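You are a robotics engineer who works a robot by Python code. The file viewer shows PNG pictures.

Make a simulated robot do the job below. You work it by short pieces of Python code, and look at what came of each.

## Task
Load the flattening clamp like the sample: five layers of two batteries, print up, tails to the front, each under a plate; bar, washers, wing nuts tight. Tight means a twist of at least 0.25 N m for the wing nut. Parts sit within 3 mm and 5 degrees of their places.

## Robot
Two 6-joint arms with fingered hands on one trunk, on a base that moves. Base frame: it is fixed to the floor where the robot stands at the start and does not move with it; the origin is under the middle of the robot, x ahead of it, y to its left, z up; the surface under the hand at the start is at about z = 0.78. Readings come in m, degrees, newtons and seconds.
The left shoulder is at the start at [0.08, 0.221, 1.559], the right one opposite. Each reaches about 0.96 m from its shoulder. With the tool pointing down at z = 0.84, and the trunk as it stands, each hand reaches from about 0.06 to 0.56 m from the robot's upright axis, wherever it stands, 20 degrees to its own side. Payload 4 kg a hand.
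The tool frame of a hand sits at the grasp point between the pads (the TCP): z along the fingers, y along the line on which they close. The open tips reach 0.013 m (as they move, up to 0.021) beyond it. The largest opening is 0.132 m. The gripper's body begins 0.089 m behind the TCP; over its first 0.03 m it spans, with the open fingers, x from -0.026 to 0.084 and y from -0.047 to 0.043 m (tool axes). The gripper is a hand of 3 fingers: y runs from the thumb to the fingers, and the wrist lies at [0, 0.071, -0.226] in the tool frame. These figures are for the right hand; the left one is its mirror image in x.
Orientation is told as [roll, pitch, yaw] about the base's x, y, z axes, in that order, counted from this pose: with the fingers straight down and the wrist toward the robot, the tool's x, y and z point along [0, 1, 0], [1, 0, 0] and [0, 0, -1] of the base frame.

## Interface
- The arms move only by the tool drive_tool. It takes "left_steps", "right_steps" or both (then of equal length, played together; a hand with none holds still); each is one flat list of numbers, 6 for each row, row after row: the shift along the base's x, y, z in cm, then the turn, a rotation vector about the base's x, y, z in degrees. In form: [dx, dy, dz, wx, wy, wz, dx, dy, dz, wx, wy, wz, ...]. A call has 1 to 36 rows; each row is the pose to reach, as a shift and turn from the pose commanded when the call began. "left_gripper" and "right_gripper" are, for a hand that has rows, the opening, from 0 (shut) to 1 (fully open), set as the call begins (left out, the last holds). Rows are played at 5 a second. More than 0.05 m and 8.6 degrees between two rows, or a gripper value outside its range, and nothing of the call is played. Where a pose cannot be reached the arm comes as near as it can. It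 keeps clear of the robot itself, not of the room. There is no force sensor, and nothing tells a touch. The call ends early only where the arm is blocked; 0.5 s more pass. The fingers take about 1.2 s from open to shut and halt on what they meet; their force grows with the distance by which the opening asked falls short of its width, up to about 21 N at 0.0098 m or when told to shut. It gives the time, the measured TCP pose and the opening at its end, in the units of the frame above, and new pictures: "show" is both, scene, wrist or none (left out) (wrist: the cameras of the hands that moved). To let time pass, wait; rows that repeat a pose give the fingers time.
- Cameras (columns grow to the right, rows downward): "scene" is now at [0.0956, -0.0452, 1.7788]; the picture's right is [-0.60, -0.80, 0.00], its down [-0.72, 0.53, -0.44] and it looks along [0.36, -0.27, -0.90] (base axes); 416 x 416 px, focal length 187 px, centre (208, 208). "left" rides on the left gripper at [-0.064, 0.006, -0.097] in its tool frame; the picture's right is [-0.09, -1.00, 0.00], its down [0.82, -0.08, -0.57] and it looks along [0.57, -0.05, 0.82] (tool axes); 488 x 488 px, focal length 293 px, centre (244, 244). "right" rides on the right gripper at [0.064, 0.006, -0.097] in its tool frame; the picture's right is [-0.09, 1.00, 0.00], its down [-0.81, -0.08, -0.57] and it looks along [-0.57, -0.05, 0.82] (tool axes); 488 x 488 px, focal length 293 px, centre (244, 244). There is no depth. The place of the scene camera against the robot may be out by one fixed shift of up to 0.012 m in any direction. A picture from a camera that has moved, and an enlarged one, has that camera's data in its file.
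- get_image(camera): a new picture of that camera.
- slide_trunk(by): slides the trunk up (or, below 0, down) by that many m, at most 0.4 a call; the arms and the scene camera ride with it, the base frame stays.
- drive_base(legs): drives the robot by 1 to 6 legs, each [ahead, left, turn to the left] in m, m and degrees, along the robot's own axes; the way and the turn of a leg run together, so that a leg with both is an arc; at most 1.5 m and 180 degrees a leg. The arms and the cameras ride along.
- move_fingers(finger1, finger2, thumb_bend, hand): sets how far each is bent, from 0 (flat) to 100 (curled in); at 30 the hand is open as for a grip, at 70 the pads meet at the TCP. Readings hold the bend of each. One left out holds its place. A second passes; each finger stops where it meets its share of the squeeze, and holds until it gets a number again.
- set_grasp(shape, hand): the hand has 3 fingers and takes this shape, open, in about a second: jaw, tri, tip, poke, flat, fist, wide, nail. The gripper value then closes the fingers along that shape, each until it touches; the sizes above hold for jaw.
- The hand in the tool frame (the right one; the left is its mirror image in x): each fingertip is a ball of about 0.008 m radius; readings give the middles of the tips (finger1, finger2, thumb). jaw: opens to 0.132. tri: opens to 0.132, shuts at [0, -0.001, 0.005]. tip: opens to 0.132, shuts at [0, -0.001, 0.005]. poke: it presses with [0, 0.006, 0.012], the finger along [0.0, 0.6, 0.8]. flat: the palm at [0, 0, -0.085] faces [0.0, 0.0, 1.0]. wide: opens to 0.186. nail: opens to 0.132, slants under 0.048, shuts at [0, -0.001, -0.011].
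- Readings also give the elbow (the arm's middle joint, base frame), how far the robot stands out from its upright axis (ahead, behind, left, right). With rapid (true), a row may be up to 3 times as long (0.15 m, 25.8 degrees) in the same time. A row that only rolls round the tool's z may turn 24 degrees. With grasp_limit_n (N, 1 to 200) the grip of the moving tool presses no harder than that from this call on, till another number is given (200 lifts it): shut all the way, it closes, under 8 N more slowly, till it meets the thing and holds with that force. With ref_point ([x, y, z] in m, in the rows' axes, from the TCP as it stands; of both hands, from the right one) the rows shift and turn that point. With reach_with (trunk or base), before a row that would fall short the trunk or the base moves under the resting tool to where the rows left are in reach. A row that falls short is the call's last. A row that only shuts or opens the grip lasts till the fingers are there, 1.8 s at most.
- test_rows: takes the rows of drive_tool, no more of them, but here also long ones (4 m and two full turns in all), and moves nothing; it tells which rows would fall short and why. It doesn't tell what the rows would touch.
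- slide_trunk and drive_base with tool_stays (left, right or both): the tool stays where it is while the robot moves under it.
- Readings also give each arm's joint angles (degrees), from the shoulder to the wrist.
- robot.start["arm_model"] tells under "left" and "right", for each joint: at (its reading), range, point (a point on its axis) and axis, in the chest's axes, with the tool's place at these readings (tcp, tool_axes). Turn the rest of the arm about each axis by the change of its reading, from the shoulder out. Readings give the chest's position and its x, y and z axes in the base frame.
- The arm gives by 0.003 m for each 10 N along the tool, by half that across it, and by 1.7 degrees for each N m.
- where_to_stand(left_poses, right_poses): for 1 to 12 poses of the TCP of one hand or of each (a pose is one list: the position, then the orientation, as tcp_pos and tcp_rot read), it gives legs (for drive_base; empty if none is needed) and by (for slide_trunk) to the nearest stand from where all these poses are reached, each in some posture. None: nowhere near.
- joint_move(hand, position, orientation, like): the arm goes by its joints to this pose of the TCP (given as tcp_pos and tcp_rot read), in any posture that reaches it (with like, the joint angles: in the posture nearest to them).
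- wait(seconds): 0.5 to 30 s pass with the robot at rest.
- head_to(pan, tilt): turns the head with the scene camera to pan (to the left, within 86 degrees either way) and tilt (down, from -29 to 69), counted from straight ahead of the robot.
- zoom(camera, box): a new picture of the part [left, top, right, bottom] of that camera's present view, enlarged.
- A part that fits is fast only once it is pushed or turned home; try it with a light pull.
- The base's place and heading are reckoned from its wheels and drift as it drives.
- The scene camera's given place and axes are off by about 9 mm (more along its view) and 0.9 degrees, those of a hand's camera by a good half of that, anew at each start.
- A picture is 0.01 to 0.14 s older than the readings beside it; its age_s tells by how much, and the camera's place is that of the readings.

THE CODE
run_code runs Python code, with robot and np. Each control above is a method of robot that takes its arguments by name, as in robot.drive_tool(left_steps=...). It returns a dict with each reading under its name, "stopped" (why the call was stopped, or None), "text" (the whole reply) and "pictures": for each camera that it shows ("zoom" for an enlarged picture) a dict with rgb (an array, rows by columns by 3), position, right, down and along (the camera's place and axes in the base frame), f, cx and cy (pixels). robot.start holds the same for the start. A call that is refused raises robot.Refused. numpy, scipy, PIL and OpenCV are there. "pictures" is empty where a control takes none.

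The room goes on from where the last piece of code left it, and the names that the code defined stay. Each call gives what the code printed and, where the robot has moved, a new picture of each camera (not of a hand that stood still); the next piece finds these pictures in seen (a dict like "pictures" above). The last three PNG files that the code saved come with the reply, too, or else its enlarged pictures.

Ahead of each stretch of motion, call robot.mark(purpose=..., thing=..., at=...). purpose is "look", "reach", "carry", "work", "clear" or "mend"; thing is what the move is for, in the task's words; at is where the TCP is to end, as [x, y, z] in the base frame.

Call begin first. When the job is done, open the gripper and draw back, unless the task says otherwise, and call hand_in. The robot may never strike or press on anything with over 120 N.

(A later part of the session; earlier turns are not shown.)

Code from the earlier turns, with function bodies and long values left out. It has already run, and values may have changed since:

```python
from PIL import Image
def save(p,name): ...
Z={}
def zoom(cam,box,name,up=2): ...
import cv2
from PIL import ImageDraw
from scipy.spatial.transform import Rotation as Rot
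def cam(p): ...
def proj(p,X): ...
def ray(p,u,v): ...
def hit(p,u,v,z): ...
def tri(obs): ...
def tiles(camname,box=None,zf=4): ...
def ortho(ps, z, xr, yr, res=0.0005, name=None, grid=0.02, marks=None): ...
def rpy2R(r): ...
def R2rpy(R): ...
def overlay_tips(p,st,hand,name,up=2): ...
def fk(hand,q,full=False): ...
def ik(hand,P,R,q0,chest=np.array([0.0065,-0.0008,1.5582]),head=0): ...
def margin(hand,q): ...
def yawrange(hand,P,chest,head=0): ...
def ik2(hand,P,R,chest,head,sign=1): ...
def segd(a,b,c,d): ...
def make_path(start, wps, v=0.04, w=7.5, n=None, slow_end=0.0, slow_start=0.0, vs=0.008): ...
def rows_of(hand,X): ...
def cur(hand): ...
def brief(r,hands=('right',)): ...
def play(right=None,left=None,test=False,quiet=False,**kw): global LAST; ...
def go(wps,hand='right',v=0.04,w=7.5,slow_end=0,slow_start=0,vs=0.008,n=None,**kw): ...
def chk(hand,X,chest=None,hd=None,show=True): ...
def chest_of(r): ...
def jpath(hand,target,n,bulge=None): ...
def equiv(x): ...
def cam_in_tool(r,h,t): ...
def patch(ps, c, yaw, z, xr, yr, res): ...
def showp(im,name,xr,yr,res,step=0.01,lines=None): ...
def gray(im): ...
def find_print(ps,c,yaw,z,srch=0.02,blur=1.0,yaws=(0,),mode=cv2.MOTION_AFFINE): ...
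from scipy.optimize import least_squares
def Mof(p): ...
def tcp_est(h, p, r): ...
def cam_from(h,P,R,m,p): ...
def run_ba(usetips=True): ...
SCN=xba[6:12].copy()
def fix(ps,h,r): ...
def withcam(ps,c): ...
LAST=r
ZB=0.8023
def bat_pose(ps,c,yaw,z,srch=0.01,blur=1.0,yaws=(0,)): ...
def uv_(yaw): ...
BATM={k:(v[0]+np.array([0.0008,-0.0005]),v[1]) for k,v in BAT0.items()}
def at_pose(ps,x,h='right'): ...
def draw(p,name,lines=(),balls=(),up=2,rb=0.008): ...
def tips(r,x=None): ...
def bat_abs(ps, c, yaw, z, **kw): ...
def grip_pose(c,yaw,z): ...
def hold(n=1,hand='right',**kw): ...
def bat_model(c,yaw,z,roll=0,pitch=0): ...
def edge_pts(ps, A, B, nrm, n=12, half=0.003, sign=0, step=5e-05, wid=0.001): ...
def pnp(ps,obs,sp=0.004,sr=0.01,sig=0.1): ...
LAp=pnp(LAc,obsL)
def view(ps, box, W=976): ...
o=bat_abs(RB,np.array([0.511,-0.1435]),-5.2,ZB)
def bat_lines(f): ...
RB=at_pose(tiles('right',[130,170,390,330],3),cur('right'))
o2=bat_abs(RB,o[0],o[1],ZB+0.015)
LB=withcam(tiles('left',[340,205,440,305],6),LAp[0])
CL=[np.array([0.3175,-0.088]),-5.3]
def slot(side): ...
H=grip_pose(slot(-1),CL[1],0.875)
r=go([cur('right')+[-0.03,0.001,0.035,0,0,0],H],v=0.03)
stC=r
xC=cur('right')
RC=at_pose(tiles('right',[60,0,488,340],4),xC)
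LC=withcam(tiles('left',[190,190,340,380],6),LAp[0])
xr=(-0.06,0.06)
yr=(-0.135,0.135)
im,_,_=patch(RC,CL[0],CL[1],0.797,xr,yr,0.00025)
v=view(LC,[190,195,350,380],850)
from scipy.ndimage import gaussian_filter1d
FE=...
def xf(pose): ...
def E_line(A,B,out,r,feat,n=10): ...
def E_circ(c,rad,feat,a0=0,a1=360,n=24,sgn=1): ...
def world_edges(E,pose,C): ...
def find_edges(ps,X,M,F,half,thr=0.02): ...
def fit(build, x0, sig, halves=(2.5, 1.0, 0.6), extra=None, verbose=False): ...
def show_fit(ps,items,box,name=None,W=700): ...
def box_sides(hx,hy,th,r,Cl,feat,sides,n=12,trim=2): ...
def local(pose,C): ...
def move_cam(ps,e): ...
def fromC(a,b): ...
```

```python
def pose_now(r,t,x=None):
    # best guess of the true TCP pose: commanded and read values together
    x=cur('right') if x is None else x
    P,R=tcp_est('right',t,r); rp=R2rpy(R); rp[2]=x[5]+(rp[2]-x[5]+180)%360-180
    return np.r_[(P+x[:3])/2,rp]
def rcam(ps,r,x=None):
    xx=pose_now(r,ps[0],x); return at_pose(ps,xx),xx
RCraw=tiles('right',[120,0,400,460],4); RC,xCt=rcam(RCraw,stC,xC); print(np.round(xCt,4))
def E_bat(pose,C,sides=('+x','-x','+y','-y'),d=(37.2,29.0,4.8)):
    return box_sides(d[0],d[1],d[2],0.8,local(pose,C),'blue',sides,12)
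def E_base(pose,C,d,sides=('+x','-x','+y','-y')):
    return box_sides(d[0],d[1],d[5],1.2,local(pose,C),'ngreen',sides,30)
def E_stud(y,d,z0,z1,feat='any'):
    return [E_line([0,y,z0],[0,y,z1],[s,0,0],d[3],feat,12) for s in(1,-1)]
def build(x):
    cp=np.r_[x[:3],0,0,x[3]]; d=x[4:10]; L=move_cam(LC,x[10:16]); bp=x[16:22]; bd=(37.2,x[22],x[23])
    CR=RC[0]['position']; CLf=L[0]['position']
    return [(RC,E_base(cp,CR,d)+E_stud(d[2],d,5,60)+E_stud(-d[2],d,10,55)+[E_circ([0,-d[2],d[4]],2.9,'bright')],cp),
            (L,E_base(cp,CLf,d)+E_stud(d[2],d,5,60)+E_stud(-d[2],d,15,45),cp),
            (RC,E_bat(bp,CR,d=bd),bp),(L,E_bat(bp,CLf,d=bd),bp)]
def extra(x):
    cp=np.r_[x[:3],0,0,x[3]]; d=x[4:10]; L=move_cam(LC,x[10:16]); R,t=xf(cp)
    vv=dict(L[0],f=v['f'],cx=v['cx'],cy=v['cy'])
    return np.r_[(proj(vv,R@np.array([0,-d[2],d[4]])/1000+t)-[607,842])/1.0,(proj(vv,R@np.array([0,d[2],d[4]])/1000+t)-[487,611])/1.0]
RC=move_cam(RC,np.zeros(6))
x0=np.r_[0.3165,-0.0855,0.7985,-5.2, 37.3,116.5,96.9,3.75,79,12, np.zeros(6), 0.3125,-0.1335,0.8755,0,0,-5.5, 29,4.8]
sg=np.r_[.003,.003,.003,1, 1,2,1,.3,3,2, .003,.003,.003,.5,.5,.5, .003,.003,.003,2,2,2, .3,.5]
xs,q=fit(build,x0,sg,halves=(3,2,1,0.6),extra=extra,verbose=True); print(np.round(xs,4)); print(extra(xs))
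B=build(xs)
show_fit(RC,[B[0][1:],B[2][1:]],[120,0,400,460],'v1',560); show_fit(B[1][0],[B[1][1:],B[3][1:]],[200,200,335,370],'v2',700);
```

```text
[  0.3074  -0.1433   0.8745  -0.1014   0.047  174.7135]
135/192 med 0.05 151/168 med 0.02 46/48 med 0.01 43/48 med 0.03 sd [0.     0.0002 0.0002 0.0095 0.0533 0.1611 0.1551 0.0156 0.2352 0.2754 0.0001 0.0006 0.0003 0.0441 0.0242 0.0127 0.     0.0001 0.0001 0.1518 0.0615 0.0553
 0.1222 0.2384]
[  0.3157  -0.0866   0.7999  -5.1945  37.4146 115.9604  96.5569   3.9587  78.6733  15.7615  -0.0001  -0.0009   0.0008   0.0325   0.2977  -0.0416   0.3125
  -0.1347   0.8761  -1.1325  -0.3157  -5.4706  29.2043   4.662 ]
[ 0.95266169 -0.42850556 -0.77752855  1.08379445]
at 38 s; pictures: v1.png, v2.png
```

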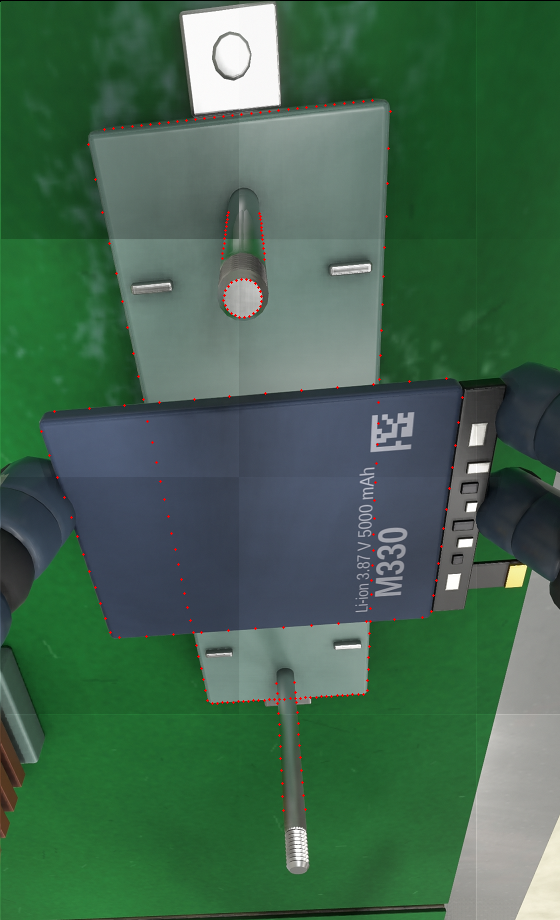

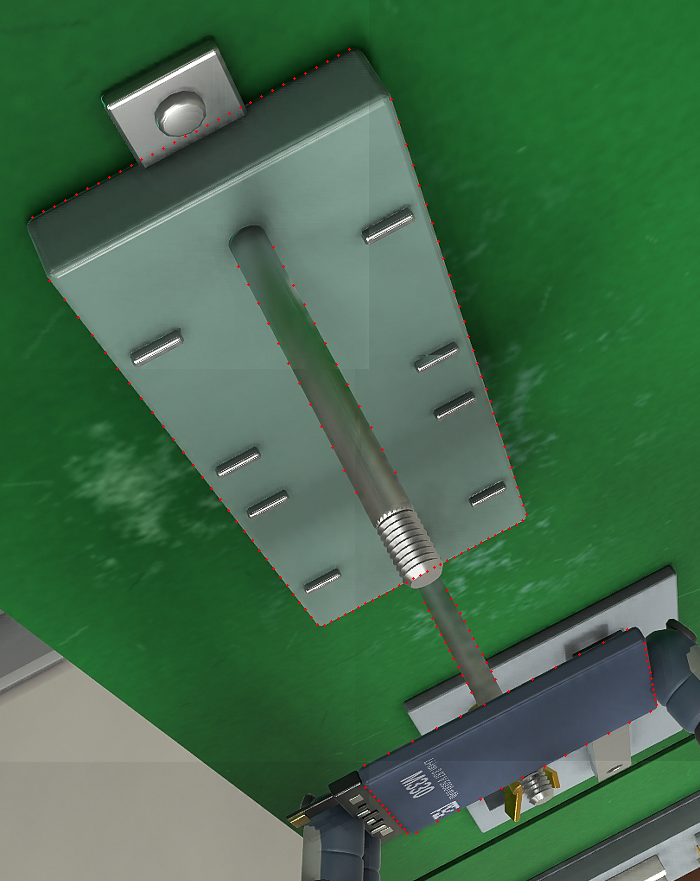

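```python
CP=np.r_[xs[:3],0,0,xs[3]]; BD=xs[4:10].copy(); BATD=(37.2,29.2,4.7)
LCAM={k:B[1][0][0][k] for k in('position','right','down','along')}
def cl(a,b,h=0,pose=None):
    R,t=xf(CP if pose is None else pose); return t+R@np.array([a,b,h])/1000
def retarget(obj,tgt,x=None):
    x=cur('right') if x is None else x
    Ro,to=xf(obj); Rt,tt=xf(tgt); D=Rt@Ro.T
    rp=R2rpy(D@rpy2R(x[3:])); rp[2]=x[5]+(rp[2]-x[5]+180)%360-180
    return np.r_[tt+D@(x[:3]-to),rp]
def carried(obj,xa,xb):
    D=rpy2R(xb[3:])@rpy2R(xa[3:]).T; Ro,to=xf(obj)
    return np.r_[xb[:3]+D@(to-xa[:3]),Rot.from_matrix(D@Ro).as_euler('xyz',degrees=True)]
def rel(pose,ref):
    Rr,tr=xf(ref); Ro,to=xf(pose); return np.r_[Rr.T@(to-tr)*1000,Rot.from_matrix(Rr.T@Ro).as_euler('xyz',degrees=True)]
def tiles2(camname,box,zf):
    # overlapping sharp tiles
    base=robot.get_image(camera=camname)['pictures'][camname]; W=base['rgb'].shape[1]; s=W/zf; out=[base]
    def starts(a,b):
        n=max(1,int(np.ceil((b-a-s)/(s*0.82)))+1); return np.clip(np.linspace(a,max(a,b-s),n),0,W-s)
    for l in starts(box[0],box[2]):
        for t in starts(box[1],box[3]): out.append(robot.zoom(camera=camname,box=[float(l),float(t),float(l+s),float(t+s)])['pictures']['zoom'])
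    return out
def grab(rbox=(110,0,400,470),lbox=(200,195,335,385)):
    Rv,xt=rcam(tiles2('right',rbox,3),LAST); Lv=withcam(tiles2('left',lbox,6),LCAM)
    return move_cam(Rv,np.zeros(6)),move_cam(Lv,np.zeros(6)),xt
def E_ribs(z=2.3):
    return []
def meas_base(bp0,V=None):
    Rv,Lv,xt=V or grab()
    def build(x):
        Rr=move_cam(Rv,x[:6]); L=move_cam(Lv,x[6:12]); bp=x[12:18]; CR=Rr[0]['position']; CLf=L[0]['position']
        return [(Rr,E_base(CP,CR,BD)+E_stud(BD[2],BD,5,60)+E_stud(-BD[2],BD,10,55),CP),
                (L,E_base(CP,CLf,BD)+E_stud(BD[2],BD,5,60)+E_stud(-BD[2],BD,35,60),CP),
                (Rr,E_bat(bp,CR,d=BATD),bp),(L,E_bat(bp,CLf,d=BATD),bp)]
    x,q=fit(build,np.r_[np.zeros(12),bp0],np.r_[[.001]*3,[.15]*3,[.0007]*3,[.1]*3,[.002]*3,[1.5]*3],halves=(3,1.5,0.6))
    B=build(x); print(q,'| camR',np.round(x[:3]*1000,1),np.round(x[3:6],2),'camL',np.round(x[6:9]*1000,1),np.round(x[9:12],2))
    a=show_fit(B[0][0],[B[0][1:],B[2][1:]],[110,0,400,400],None,435); b=show_fit(B[1][0],[B[1][1:],B[3][1:]],[200,200,335,335],None,600)
    im=Image.new('RGB',(1035,600)); im.paste(a,(0,0)); im.paste(b,(435,0)); im.save('m.png')
    return x[12:18]
bp=xs[16:22]; tg=np.r_[cl(0,-46.5,4.7+6),0,0,CP[5]]
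X1=retarget(bp,tg); print(np.round(X1,4)); xa=cur('right')
go([X1],v=0.025,slow_end=0.008)
bp=meas_base(carried(bp,xa,X1)); print('battery in clamp frame',np.round(rel(bp,CP),2))
```

```text
[  0.3068  -0.141    0.8093  -1.1335  -0.3123 174.9824]
right t 39.5 pos [ 0.3069 -0.144   0.8075] rot [-0.9, -0.5, 175.0] err mm [ 0.1 -3.  -1.8] deg [-0.22  0.21  0.02] w 0.0788 q [-46.4, 7.8, 0.0, 96.6, -38.1, -92.0, -108.7] chest z 1.3531 stopped None
121/168 med 0.04 133/168 med 0.03 39/48 med 0.05 40/48 med 0.04 | camR [ 0.2 -0.8  0.3] [0.15 0.03 0.06] camL [ 0.  -0.1 -0. ] [-0.    0.03  0.  ]
battery in clamp frame [  0.58 -47.61  10.55  -0.15   0.2    0.02]
at 40 s; pictures: scene, right, m.png
```

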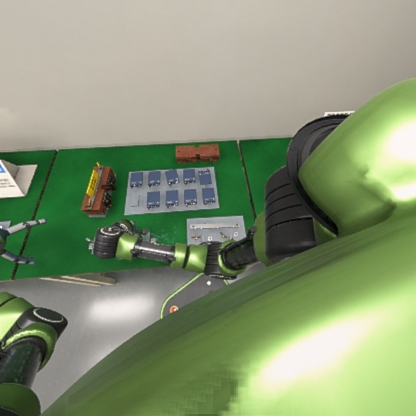

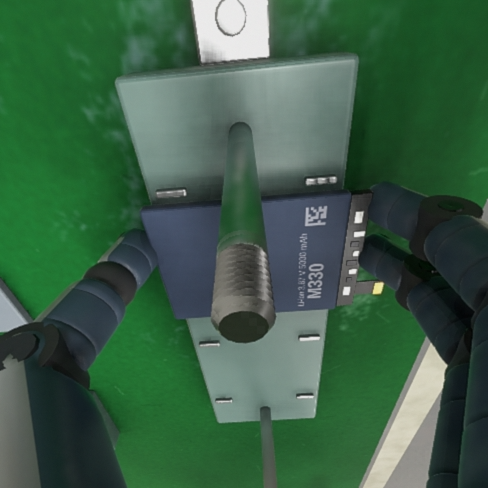

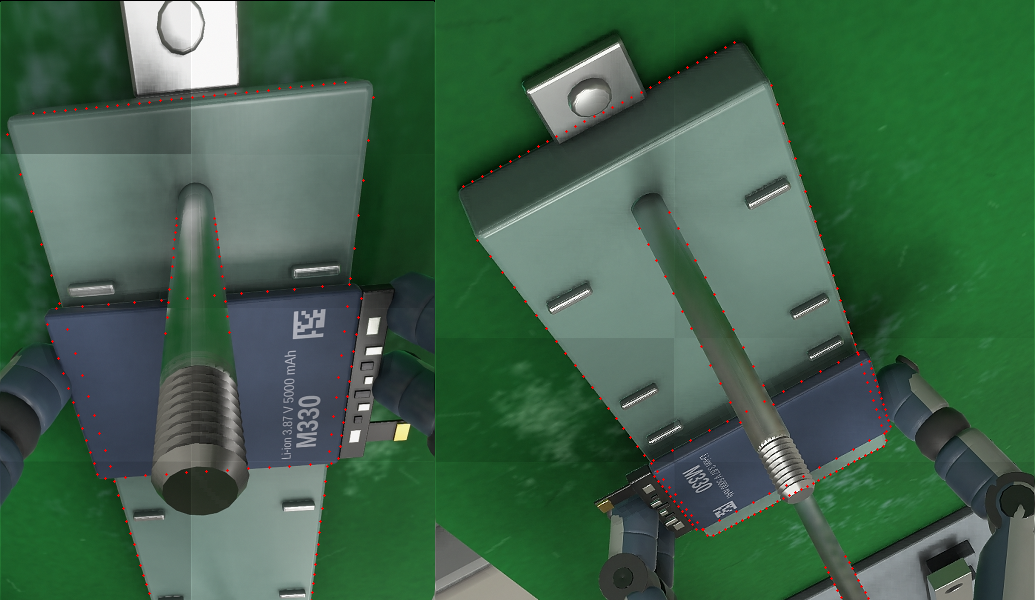

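```python
V=grab(); Rv,Lv,xt=V
Rr=move_cam(Rv,np.array([0.0002,-0.0008,0.0003,0.15,0.03,0.06]))
xr=(-0.042,0.042); yr=(-0.125,0.09)
im,_,_=patch(Rr,CP[:2],CP[5],CP[2]+0.002,xr,yr,0.0002)
showp(im,'c1',xr,yr,0.0002,lines=[[(-0.04,y),(0.04,y)] for y in(-0.0785,0.0145,0.0785)]);
```

```text
at 40 s; pictures: c1.png
```

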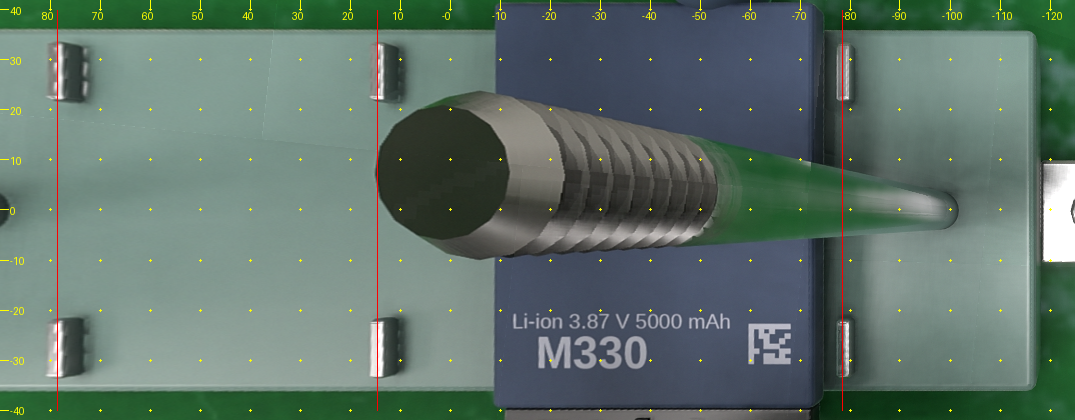

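```python
tg=np.r_[cl(0,-46.4,4.7),0,0,CP[5]]
X2=retarget(bp,tg); xa=cur('right'); mid=X2+[0,0,0.004,0,0,0]
go([mid,X2],v=0.004,n=4)
robot.mark(purpose='clear',thing='first battery',at=list(X2[:3]))
hold(1,right_gripper=0.715)
bp1=meas_base(tg); print('battery in clamp frame',np.round(rel(bp1,CP),2))
```

```text
right t 40.6 pos [ 0.3073 -0.1415  0.8037] rot [-0.9, -0.5, 175.0] err mm [ 0.9 -1.7  0.2] deg [-0.34  0.42  0.04] w 0.0787 q [-46.5, 7.8, 0.0, 95.6, -38.1, -91.3, -108.0] chest z 1.3531 stopped None
right t 41.8 pos [ 0.3072 -0.1413  0.8037] rot [-1.0, -0.5, 175.0] err mm [ 0.8 -1.5  0.2] deg [-0.24  0.41  0.04] w 0.0939 q [-46.5, 7.8, 0.0, 95.7, -38.1, -91.3, -108.0] chest z 1.3531 stopped None
125/168 med 0.04 136/168 med 0.03 39/48 med 0.09 40/48 med 0.05 | camR [-0.1 -0.6  0.7] [0.03 0.04 0.07] camL [-0.  -0.2 -0.2] [-0.01  0.02  0.  ]
battery in clamp frame [ -0.23 -46.03   4.72   0.12  -0.02   0.11]
at 42 s; pictures: scene, right, m.png
```

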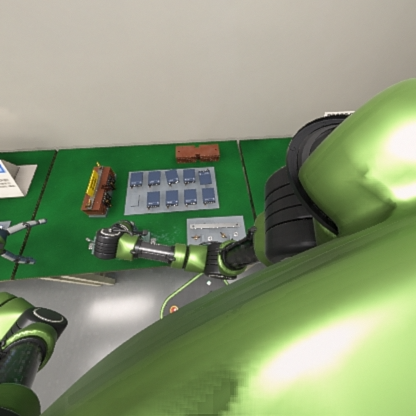

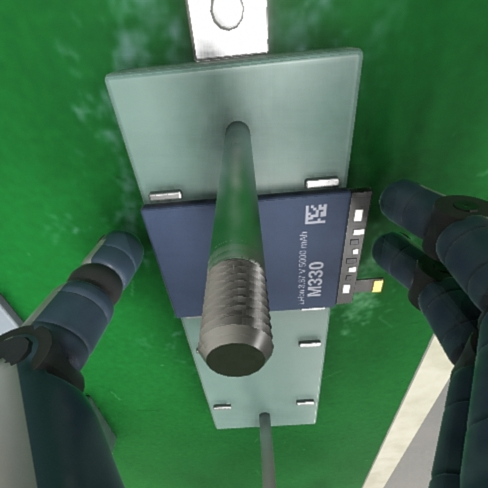

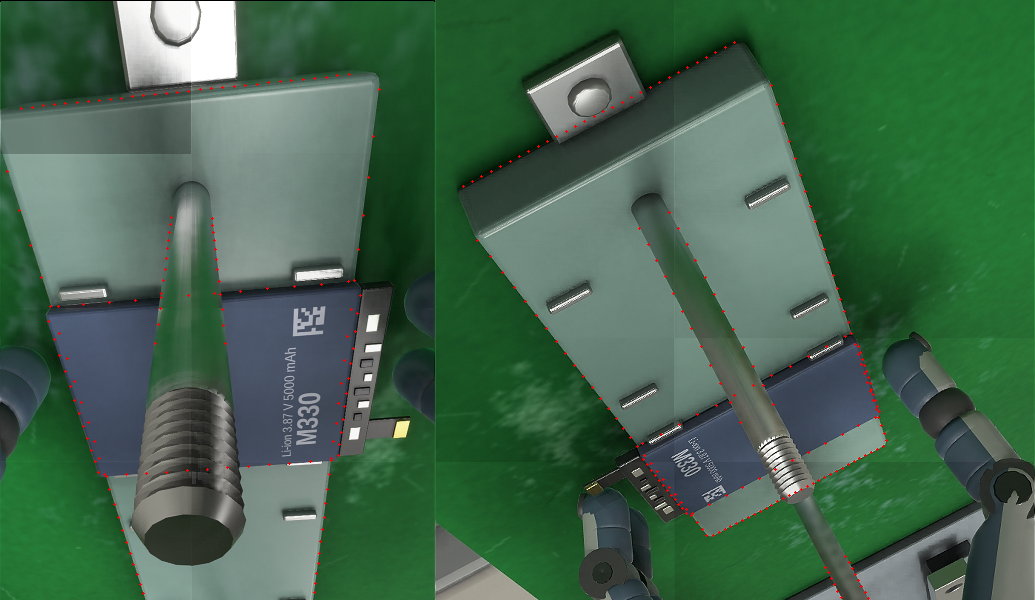

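```python
def meas_pick(k,show=True):
    Rv,xt=rcam(tiles2('right',(125,140,385,325),3),LAST); Rv=move_cam(Rv,np.zeros(6))
    c,yaw=BATM[k]; o=bat_pose(Rv,c,yaw,ZB,0.01)
    if o and o[3]>0.9: c,yaw=o[0],o[1]
    def build(x): return [(Rv,E_bat(x,Rv[0]['position'],d=BATD),x)]
    x,q=fit(build,np.r_[c,ZB,0,0,yaw],[.002,.002,.002,.15,.15,1],halves=(2.5,1.2,0.6))
    print('pick',k,q,np.round(x,4),'map diff',np.round((x[:2]-BATM[k][0])*1000,1),'print cc',o and round(o[3],2))
    if show: show_fit(Rv,[build(x)[0][1:]],[110,130,410,340],'p',600)
    x=x.copy(); x[:3]+=cur('right')[:3]-xt[:3]   # in the commanded frame
    return x
def leave_clamp():
    x=cur('right'); e1=uv_(CP[5])[0]
    return [np.r_[x[:2],x[2]+0.022,x[3:]],np.r_[x[:2]+0.095*e1,max(x[2]+0.04,0.86),0,0,x[5]]]
def to_battery(k,first=None):
    G=grip_pose(*BATM[k],0.8005)
    robot.mark(purpose='reach',thing='battery',at=list(G[:3]))
    wps=(leave_clamp() if first is None else first)
    d=G[:2]-wps[-1][:2]; L=np.linalg.norm(d)
    wps+=[np.r_[G[:2]-d/L*min(0.02,L/3),0.845,G[3:]],G+[0,0,0.014,0,0,0]]
    return go(wps,v=0.045,slow_start=0.006,slow_end=0.004,right_gripper=0.715)
def grip_battery(k):
    b=meas_pick(k); G=grip_pose(b[:2],b[5],b[2]-0.0018)
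    assert np.abs(G[:3]-cur('right')[:3]+[0,0,0.014]).max()<0.004
    go([G],v=0.008,quiet=True)
    r=hold(1,right_gripper=0.0,grasp_limit_n=8)
    return b,r
to_battery((1,0))
b,r=grip_battery((1,0))
```

```text
right t 45.0 pos [ 0.6306 -0.1657  0.815 ] rot [0.1, -0.1, 175.1] err mm [ 0.9 -2.5  0.5] deg [-0.09  0.11  0.23] w 0.0939 q [-15.1, 37.2, 0.0, 53.3, -30.7, -63.5, -127.4] chest z 1.3533 stopped None
pick (1, 0) 48/48 med 0.02 [ 0.6367 -0.1557  0.8022 -0.1886 -0.0087 -5.1914] map diff [ 1.5 -1.1] print cc 0.98
right t 47.5 pos [ 0.63   -0.1636  0.8003] rot [0.1, -0.2, 175.1] err mm [-1.2 -0.7  0.2] deg [-0.08  0.21  0.29] w 0.0787 q [-15.2, 38.2, 0.0, 49.1, -31.5, -60.8, -125.5] chest z 1.3533 stopped None
at 48 s; pictures: scene, right, p.png
```

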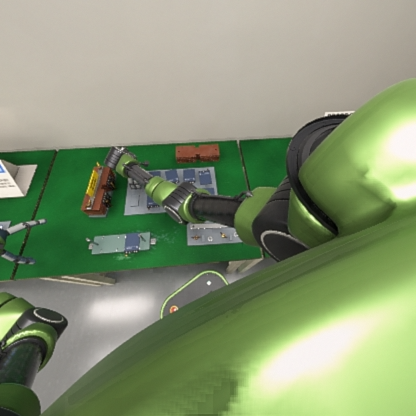

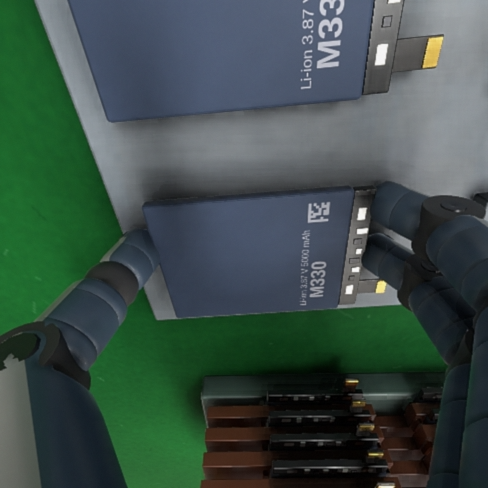

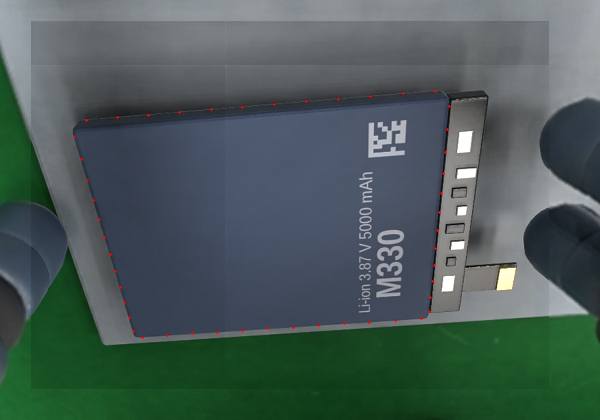

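```python
def inhand_bat(b0):
    Rv=move_cam(at_pose(tiles2('right',(125,170,385,325),3),cur('right')),np.zeros(6))
    def build(x): return [(Rv,E_bat(x,Rv[0]['position'],d=BATD),x)]
    x,q=fit(build,b0,[.002,.002,.002,.5,.5,1],halves=(2.5,1.2,0.6))
    print('in hand',q,np.round(rel(x,np.r_[cur('right')[:3],0,0,cur('right')[5]-180]),2)); return x
PITCH=0.0047+0.0065
def seat(side,layer,sup=None):
    return np.r_[cl(0,side*46.5,4.7,CP if sup is None else sup),0,0,(CP if sup is None else sup)[5]]
def via(side,z,yaw):
    return np.r_[(0.39,-0.115) if side>0 else (0.40,-0.149),max(z+0.04,0.855),0,0,yaw]
def carry_battery(b,side,sup=None):
    b=inhand_bat(b); xa=cur('right'); tg=seat(side,0,sup); X=retarget(b,tg+[0,0,0.006,0,0,0])
    robot.mark(purpose='carry',thing='battery',at=list(X[:3]-[0,0,0.006]))
    vv=via(side,X[2],X[5]); d=vv[:2]-xa[:2]; d/=np.linalg.norm(d)
    r=go([xa+[0,0,0.016,0,0,0],np.r_[xa[:2]+0.04*d,0.845,xa[3:]],vv,X+[0,0,0.016,0,0,0],X],v=0.04,slow_start=0.005,slow_end=0.005)
    return carried(b,xa,X),tg
bp,tg=carry_battery(b,+1)
bp=meas_base(bp); print('battery in clamp frame',np.round(rel(bp,CP),2))
```

```text
in hand 37/48 med 0.04 [ 3.3   9.16  1.24 -1.8   0.11 -0.15]
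right t 51.1 pos [ 0.3166 -0.0496  0.8081] rot [-1.4, -0.3, 175.1] err mm [ 0.8 -0.5 -0.9] deg [-0.36  0.45  0.15] w 0.0786 q [-48.6, 21.8, 0.0, 77.4, -38.6, -88.9, -103.4] chest z 1.3534 stopped None
59/168 med 0.02 119/168 med 0.03 46/48 med 0.04 40/48 med 0.04 | camR [-0.1 -1.2  1.5] [0.02 0.08 0.  ] camL [-0.1 -0.1 -0.2] [-0.01  0.01  0.01]
battery in clamp frame [ 0.27 43.74 11.88  0.24  0.07 -0.1 ]
at 51 s; pictures: scene, right, m.png
```

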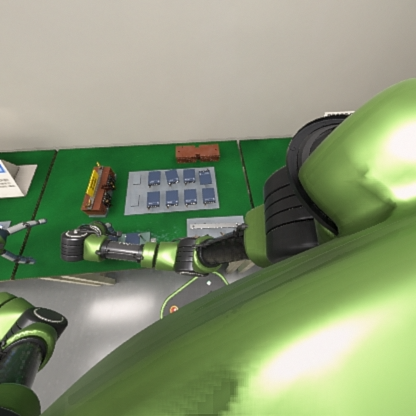

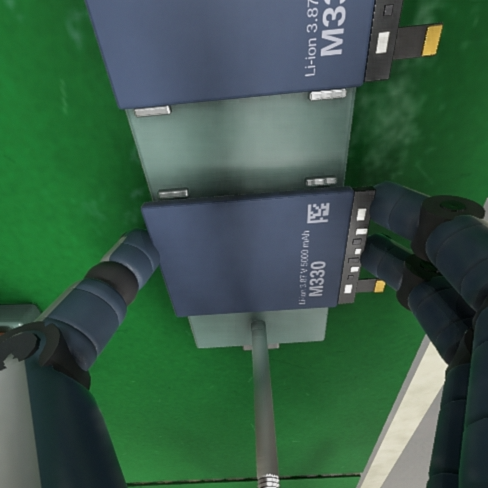

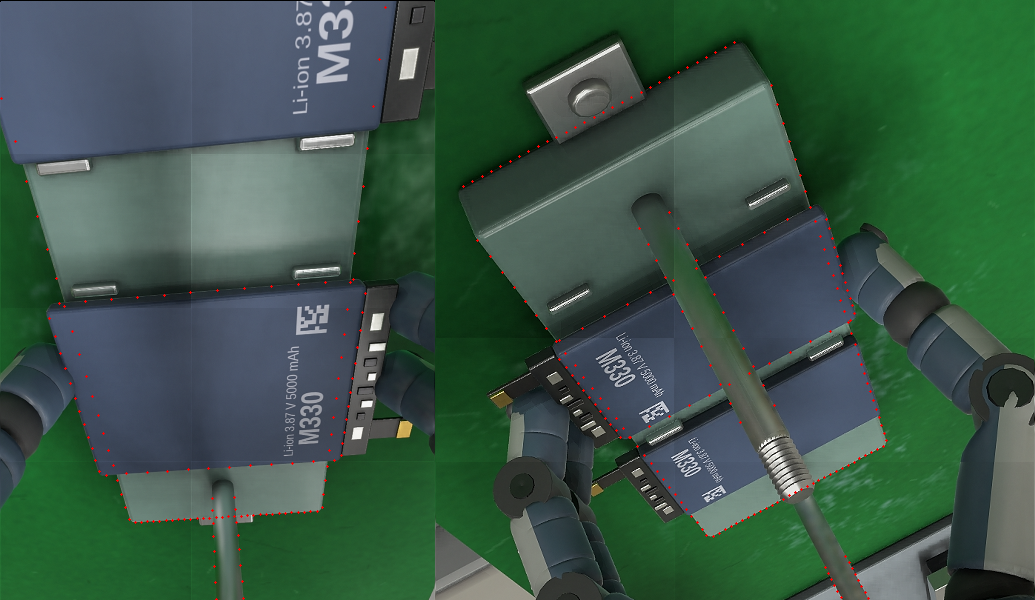

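```python
def set_down(bp,tg,meas):
    X2=retarget(bp,tg); dz=cur('right')[2]-X2[2]
    X=np.array([X2+[0,0,dz*0.85,0,0,0],X2+[0,0,dz*0.6,0,0,0],X2+[0,0,dz*0.25,0,0,0],X2])
    play(X,quiet=True)
    b=meas(tg,held=True) if False else None
    robot.mark(purpose='clear',thing='battery',at=list(X2[:3]))
    hold(1,right_gripper=0.715)
    b=meas(tg); print('battery in clamp frame',np.round(rel(b,CP),2)); return b
bp2=set_down(bp,tg,meas_base)
```

```text
right t 53.3 pos [ 0.3163 -0.0463  0.8014] rot [-1.4, -0.3, 175.0] err mm [ 0.5  0.  -0.5] deg [-0.12  0.5  -0.05] w 0.094 q [-48.8, 22.3, 0.0, 75.3, -38.7, -87.7, -102.3] chest z 1.3534 stopped None
62/168 med 0.02 114/168 med 0.04 48/48 med 0.05 40/48 med 0.04 | camR [-0.5 -0.5  0.7] [0.01 0.04 0.07] camL [-0.  -0.2 -0.3] [-0.02  0.02  0.01]
battery in clamp frame [-0.24 47.12  4.86  0.01  0.    0.1 ]
at 53 s; pictures: scene, right, m.png
```

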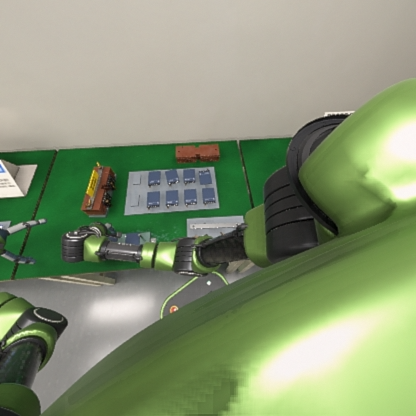

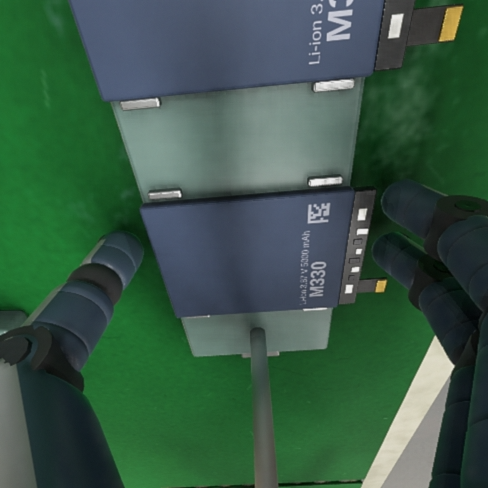

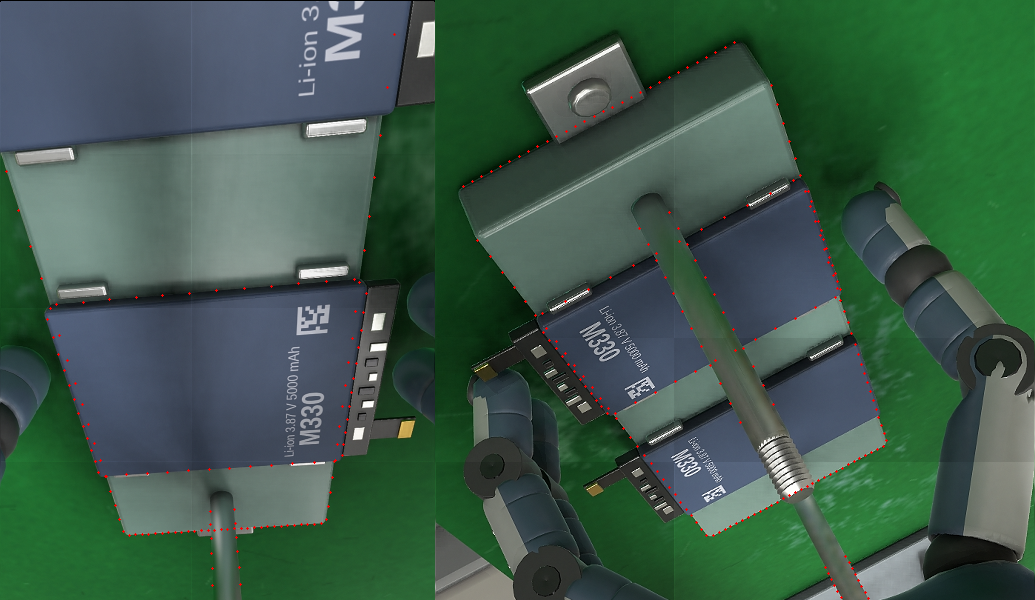

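```python
SCN_R=Rot.from_euler('z',25.2-0.1,degrees=True).apply(SCN[:3]); SCN[:3]=SCN_R
S4=fix(tiles('scene',[165,130,235,175],6),'scene',None)
PL=np.r_[0.738,-0.478,0.8306,0,0,-5.2]
xr=(-0.06,0.12); yr=(-0.135,0.135)
im,_,_=patch(S4,PL[:2],PL[5],0.785,xr,yr,0.0004); a=showp(im,None,xr,yr,0.0004,0.02)
im,_,_=patch(S4,PL[:2],PL[5],PL[2],xr,yr,0.0004); b_=showp(im,None,xr,yr,0.0004,0.02)
Image.fromarray(np.hstack([np.array(a),np.array(b_)])).save('c1.png')
def plate_grip(p,dz=-0.0025):
    e1,e2=uv_(p[5]); q=p[:2]-0.0080*e1
    return np.array([q[0],q[1],p[2]+dz,0,0,p[5]+180])
def leave_clamp(side=None):
    x=cur('right'); side=side or (1 if x[1]>-0.09 else -1)
    return [np.r_[x[:2],x[2]+0.020,x[3:]],via(side,x[2],x[5])]
G=plate_grip(PL)
wps=leave_clamp()+[np.r_[G[0]-0.03,G[1]+0.03,G[2]+0.045,0,0,G[5]-2],G+[0,0,0.016,0,0,0]]
X=make_path(cur('right'),wps,v=0.045,slow_start=0.006,slow_end=0.004); chk('right',X); r=play(X,test=True)
```

```text
right [28, 27, 25, 24, 24, 25, 26, 28, 30, 32, 31, 27, 23, 19, 15, 12, 9, 8, 7, 7] last q [  17   30    0   69  -10  -61 -165]
every row is in reach
right fingertips at the last pose, as now bent (base frame): [[0.674, -0.485, 0.839], [0.676, -0.461, 0.839], [0.786, -0.483, 0.839]]
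at 53 s; pictures: scene, c1.png
```

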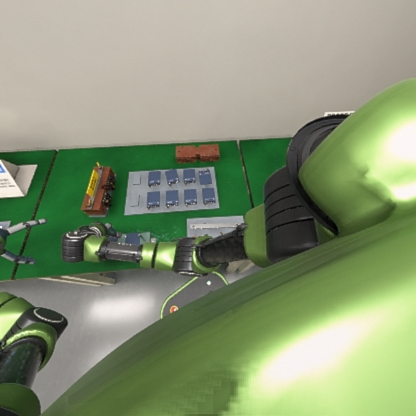

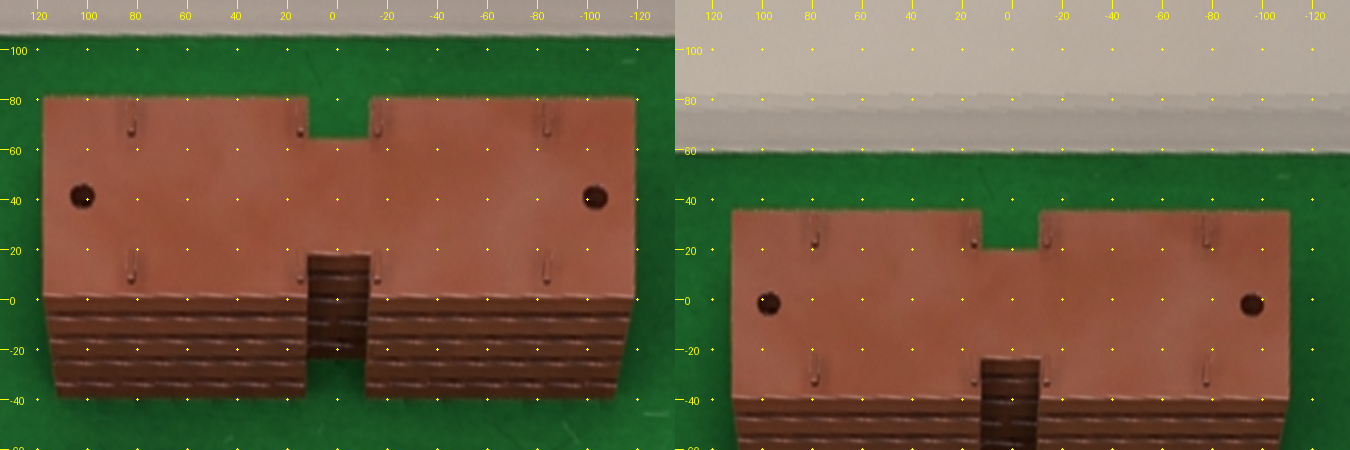

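```python
robot.mark(purpose='reach',thing='plate',at=list(G[:3]))
r=play(X)
PD=np.array([37.4,111.7,6.5,12.0,15.6,96.55,4.85])  # half width, half length, thickness, notch half width, notch depth, hole y, hole radius
def E_plate(pose,C,d=None,holes=True,ends=(1,-1),top=False,notch=True):
    d=PD if d is None else d; hx,hy,th,nw,nd,hy2,hr=d; Cl=local(pose,C)*1000; E=[]; r=0.4
    for sx in (1,-1):
        bottom=sx*Cl[0]>hx; z=-(th-r) if bottom else -r
        for sy in (1,-1): E.append(E_line([sx*(hx-r),sy*(nw+2),z],[sx*(hx-r),sy*(hy-2),z],[sx,0,-1 if bottom else .3],r,'brown',14))
        if notch:
            E.append(E_line([sx*(hx-nd-r),-nw+2,-r],[sx*(hx-nd-r),nw-2,-r],[sx,0,.3],r,'any',6))
            for sy in (1,-1): E.append(E_line([sx*(hx-nd+1.5),sy*(nw+r),-r],[sx*(hx-1.5),sy*(nw+r),-r],[0,-sy,.3],r,'any',6))
    for sy in ends:
        bottom=sy*Cl[1]>hy and not top; z=-(th-r) if bottom else -r
        E.append(E_line([-hx+2,sy*(hy-r),z],[hx-2,sy*(hy-r),z],[0,sy,-1 if bottom else .3],r,'brown' if not top else 'any',14))
    if holes:
        for sy in (1,-1): E.append(E_circ([0,sy*hy2,0],hr,'any',n=20))
    return E
Rv,xt=rcam(tiles2('right',(110,0,400,470),3),LAST); Rv=move_cam(Rv,np.zeros(6))
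def build(x): return [(Rv,E_plate(x[:6],Rv[0]['position'],d=x[6:]),x[:6])]
x,q=fit(build,np.r_[PL+[-0.0015,0.0007,0,0,0,0],PD],np.r_[.002,.002,.002,.15,.15,1, .05,.5,.01,.3,.3,.1,.2],halves=(3,2,1,0.6),verbose=True); print(np.round(x,4))
show_fit(Rv,[build(x)[0][1:]],[110,0,400,420],'p',640);
```

```text
right t 58.8 pos [ 0.7298 -0.4779  0.8446] rot [0.4, 0.0, 174.7] err mm [-0.2 -0.6  0.5] deg [-0.4   0.04 -0.1 ] w 0.094 q [17.3, 29.7, 0.0, 70.6, -9.9, -61.4, -165.3] chest z 1.3533 stopped None
87/160 med 0.04 sd [0.     0.0001 0.0001 0.0569 0.07   0.0213 0.0467 0.2078 0.01   0.0464 0.0456 0.0979 0.0789]
[  0.7386  -0.4808   0.8306  -0.1904  -0.0006  -5.3091  37.5134 109.309    6.5     12.767   15.8877  96.4752   4.4917]
at 59 s; pictures: scene, right, p.png
```

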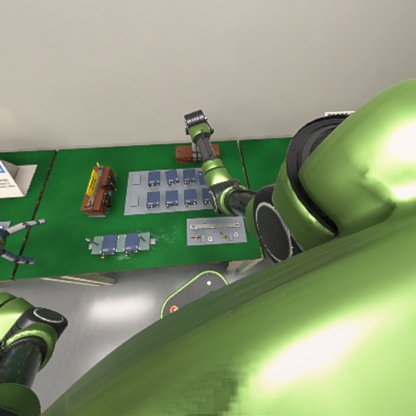

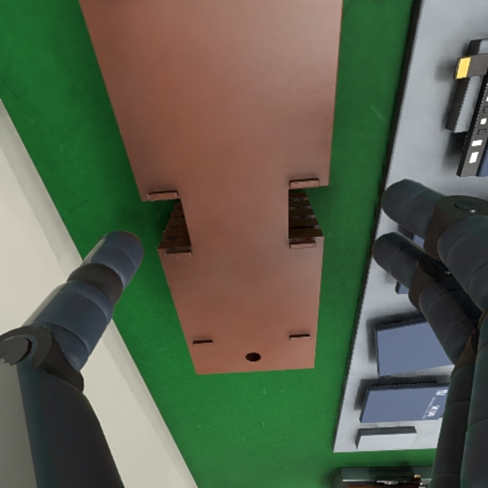

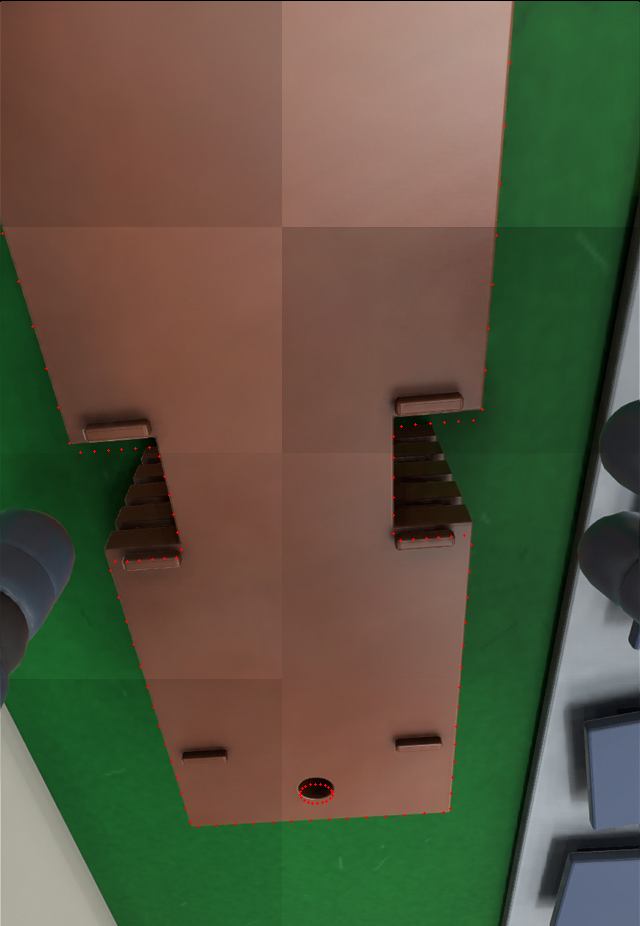

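```python
def E_plateR(pose,C,d=None,hole=True,near=True):
    # edges as the right hand camera sees a plate below it
    d=PD if d is None else d; hx,hy,th,nw,nd,hy2,hr=d; E=[]; r=0.4
    for sx in (1,-1):
        for sy in (1,-1): E.append(E_line([sx*(hx-r),sy*(nw+4),-r],[sx*(hx-r),sy*((hy-2) if sy>0 else 70),-r],[sx,0,.3],r,'brown',14))
        if near: E.append(E_line([sx*(hx-7),-(nw+r),-r],[sx*(hx-1),-(nw+r),-r],[0,1,.3],r,'brown',6))
    E.append(E_line([-hx+2,hy-r,-r],[hx-2,hy-r,-r],[0,1,.3],r,'brown',14))
    if hole: E.append(E_circ([0,hy2,0],hr,'dark',n=20))
    return E
def build(x): return [(Rv,E_plateR(x[:6],Rv[0]['position'],d=x[6:]),x[:6])]
x,q=fit(build,np.r_[x[:6]+[-0.0002,-0.0027,0,0,0,0],PD],np.r_[.002,.002,.002,.15,.15,1, .05,.5,.01,.3,.3,.1,.2],halves=(2,1,0.6),verbose=True); print(np.round(x,4))
xr=(-0.045,0.045); yr=(-0.04,0.12)
im,_,_=patch(Rv,x[:2],x[5],x[2],xr,yr,0.00015); showp(im,'p',xr,yr,0.00015);
```

```text
101/102 med 0.02 sd [0.     0.0002 0.0001 0.0472 0.0727 0.0166 0.0459 0.133  0.01   0.1812 0.3    0.0947 0.0386]
[  0.7383  -0.4839   0.8308  -0.0967  -0.0289  -5.3015  37.4404 111.7458   6.5     11.5162  15.6     96.4938   4.8071]
at 59 s; pictures: p.png
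```

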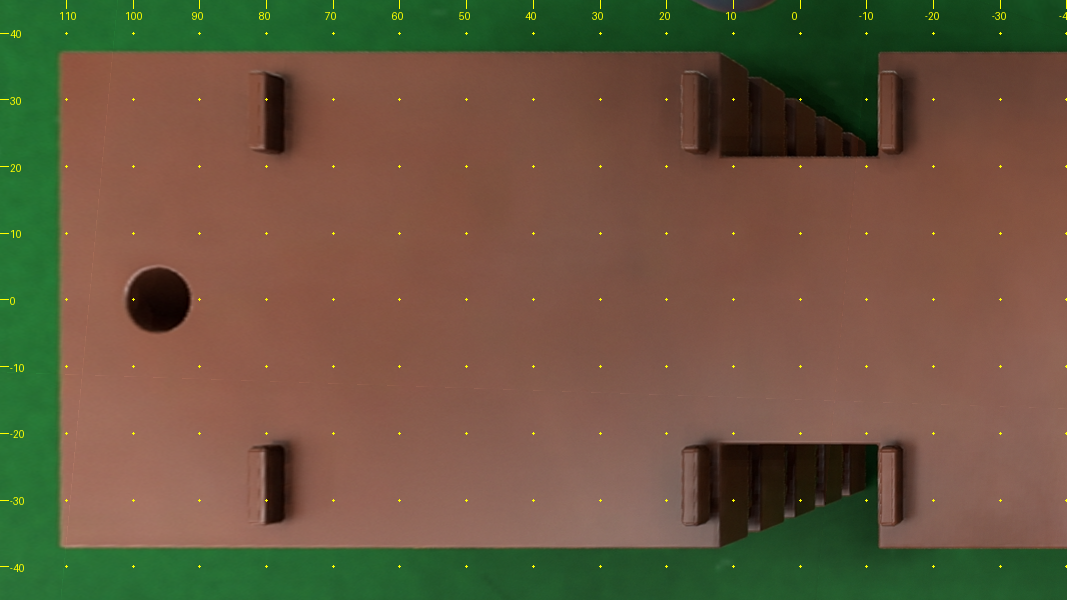

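```python
PD=np.array([37.44,111.7,6.5,11.6,15.9,96.55,4.8]); pl=x[:6].copy(); plc=pl.copy(); plc[:3]+=cur('right')[:3]-xt[:3]
print(np.round(xt,4),np.round(cur('right'),4),np.round(rel(np.r_[xt[:3],0,0,0],pl),2))
zoom('scene',[178,125,218,165],'s1',up=2);
```

```text
[  0.7303  -0.478    0.8441   0.3727  -0.0116 174.7871] [  0.73    -0.4773   0.8441   0.       0.     174.8   ] [-8.49  5.14 13.29  0.1   0.02  5.3 ]
at 59 s; pictures: s1.png
```

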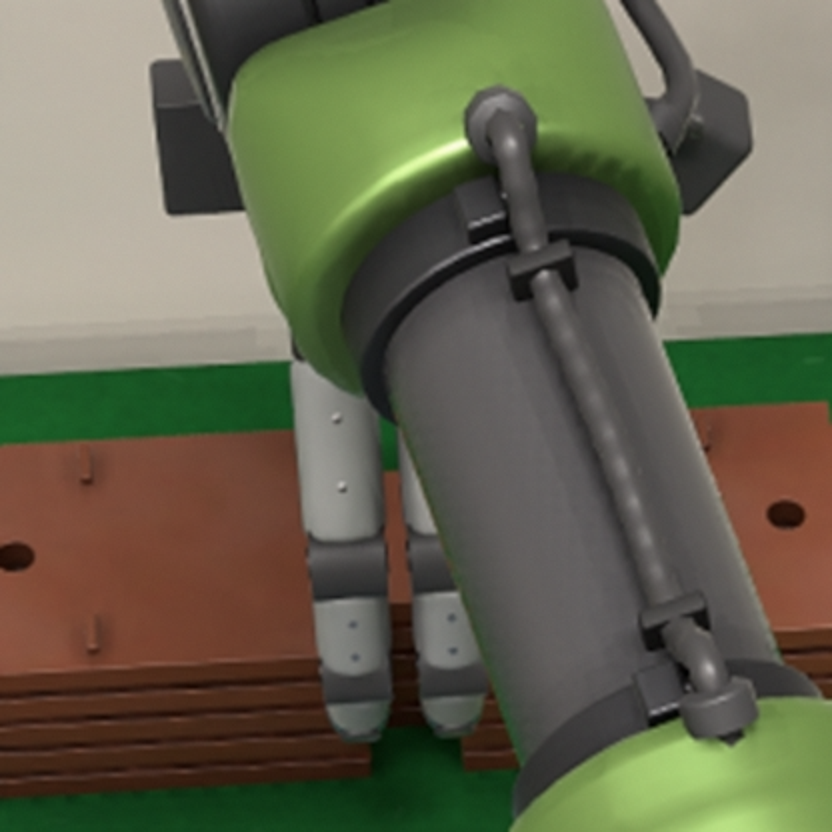

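```python
sz=fix(Z['s1'],'scene',None)[0]
def lat(u,v_,z): return local(pl,hit(sz,u/2,v_/2,z))*1000
print('holes',lat(17,556,pl[2]).round(1),lat(786,514,pl[2]).round(1))
print('notch bottom',lat(371,774,0.785).round(1),lat(463,769,0.785).round(1))
print('tips',lat(357,722,0.8436).round(1),lat(451,718,0.8436).round(1))
```

```text
holes [ -2.5 102.8   0.2] [ -2.6 -90.   -0.2]
notch bottom [-39.3  18.7 -45.7] [-39.4  -4.9 -45.8]
tips [-72.5  21.6  12.9] [-72.9  -0.9  12.8]
at 59 s; pictures: none, as the robot has not moved
```

```python
def plate_grip(p,dz=-0.0025):
    e1,e2=uv_(p[5]); q=p[:2]-0.0083*e1+0.0013*e2
    return np.array([q[0],q[1],p[2]+dz,0,0,p[5]+180])
def meas_plate_pick(p0,show=True,halves=(4,2,1,0.6)):
    Rv,xt=rcam(tiles2('right',(60,0,380,400),3),LAST); Rv=move_cam(Rv,np.zeros(6))
    def build(x): return [(Rv,E_plateR(x,Rv[0]['position']),x)]
    x,q=fit(build,p0,[.003,.003,.002,.2,.2,1],halves=halves)
    print('plate',q,np.round(x,4),'tcp in plate frame',np.round(rel(np.r_[xt[:3],0,0,xt[5]-180],x),2))
    if show: show_fit(Rv,[build(x)[0][1:]],[60,100,430,400],'p',640)
    xc=x.copy(); xc[:3]+=cur('right')[:3]-xt[:3]; xc[5]+=cur('right')[5]-xt[5]
    return x,xc
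G=plate_grip(plc)
play(np.array([G+[0,0,0.011,0,0,0],G+[0,0,0.005,0,0,0],G+[0,0,0.001,0,0,0],G]))
pl,plc=meas_plate_pick(pl)
```

```text
right t 60.0 pos [ 0.7296 -0.4818  0.8263] rot [0.4, 0.0, 174.8] err mm [-0.3 -0.7 -2. ] deg [-0.4   0.04  0.1 ] w 0.094 q [17.7, 29.4, 0.0, 68.4, -9.8, -58.9, -165.3] chest z 1.3533 stopped None
plate 95/102 med 0.02 [ 0.7384 -0.483   0.8302 -0.0133 -0.0752 -5.256 ] tcp in plate frame [-8.57  0.57 -2.7   0.01  0.08  0.12]
at 60 s; pictures: scene, right, p.png
```

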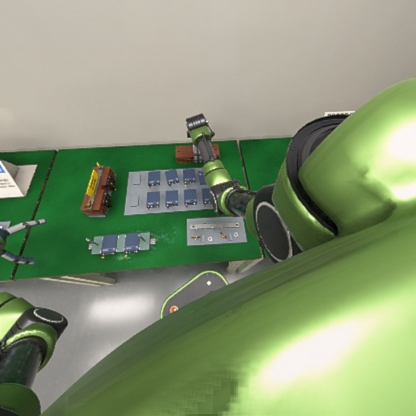

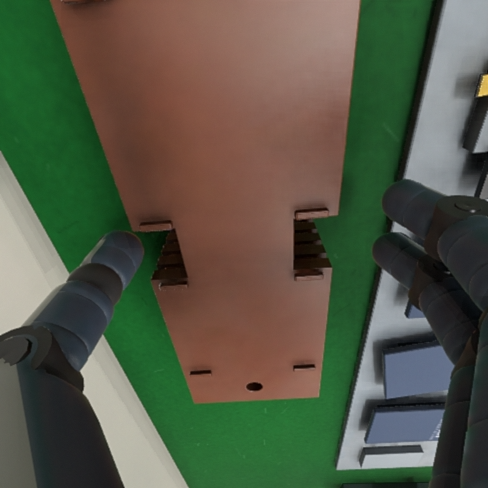

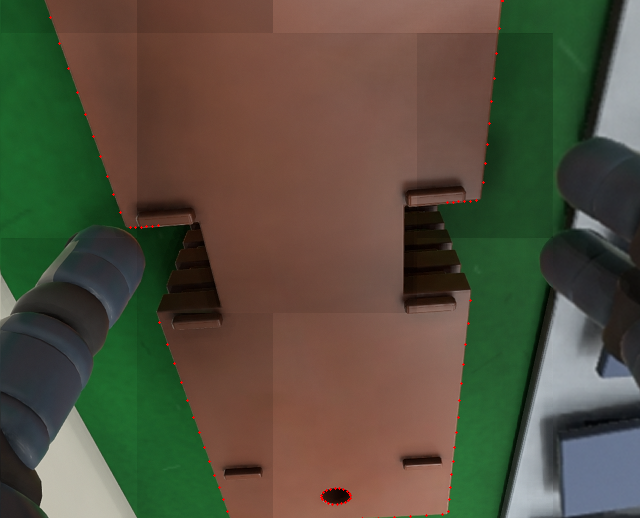

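```python
G2=cur('right')+np.r_[0.0013*uv_(pl[5])[1],0,0,0,0]
r=play(np.array([G2]*5),right_gripper=0.0,grasp_limit_n=14); print(r['right_fingertips'])
pl,plc=meas_plate_pick(pl,halves=(2,1,0.6))
zoom('scene',[185,140,215,170],'s1',up=1);
```

```text
right t 61.6 pos [ 0.7308 -0.4803  0.8263] rot [0.4, 0.0, 174.7] err mm [ 0.8 -0.5 -2. ] deg [-0.4   0.04  0.  ] w 0.0571 q [17.5, 29.5, 0.0, 68.3, -9.9, -58.8, -165.1] chest z 1.3533 stopped None
[[0.0126, 0.0373, 0.0052], [-0.0121, 0.0374, 0.0051], [-0.0004, -0.0377, 0.0039]]
plate 100/102 med 0.03 [ 0.7383 -0.4832  0.8303 -0.0056 -0.2025 -5.3706] tcp in plate frame [-8.05  2.01 -2.7   0.01  0.2   0.12]
at 62 s; pictures: scene, right, p.png, s1.png
```

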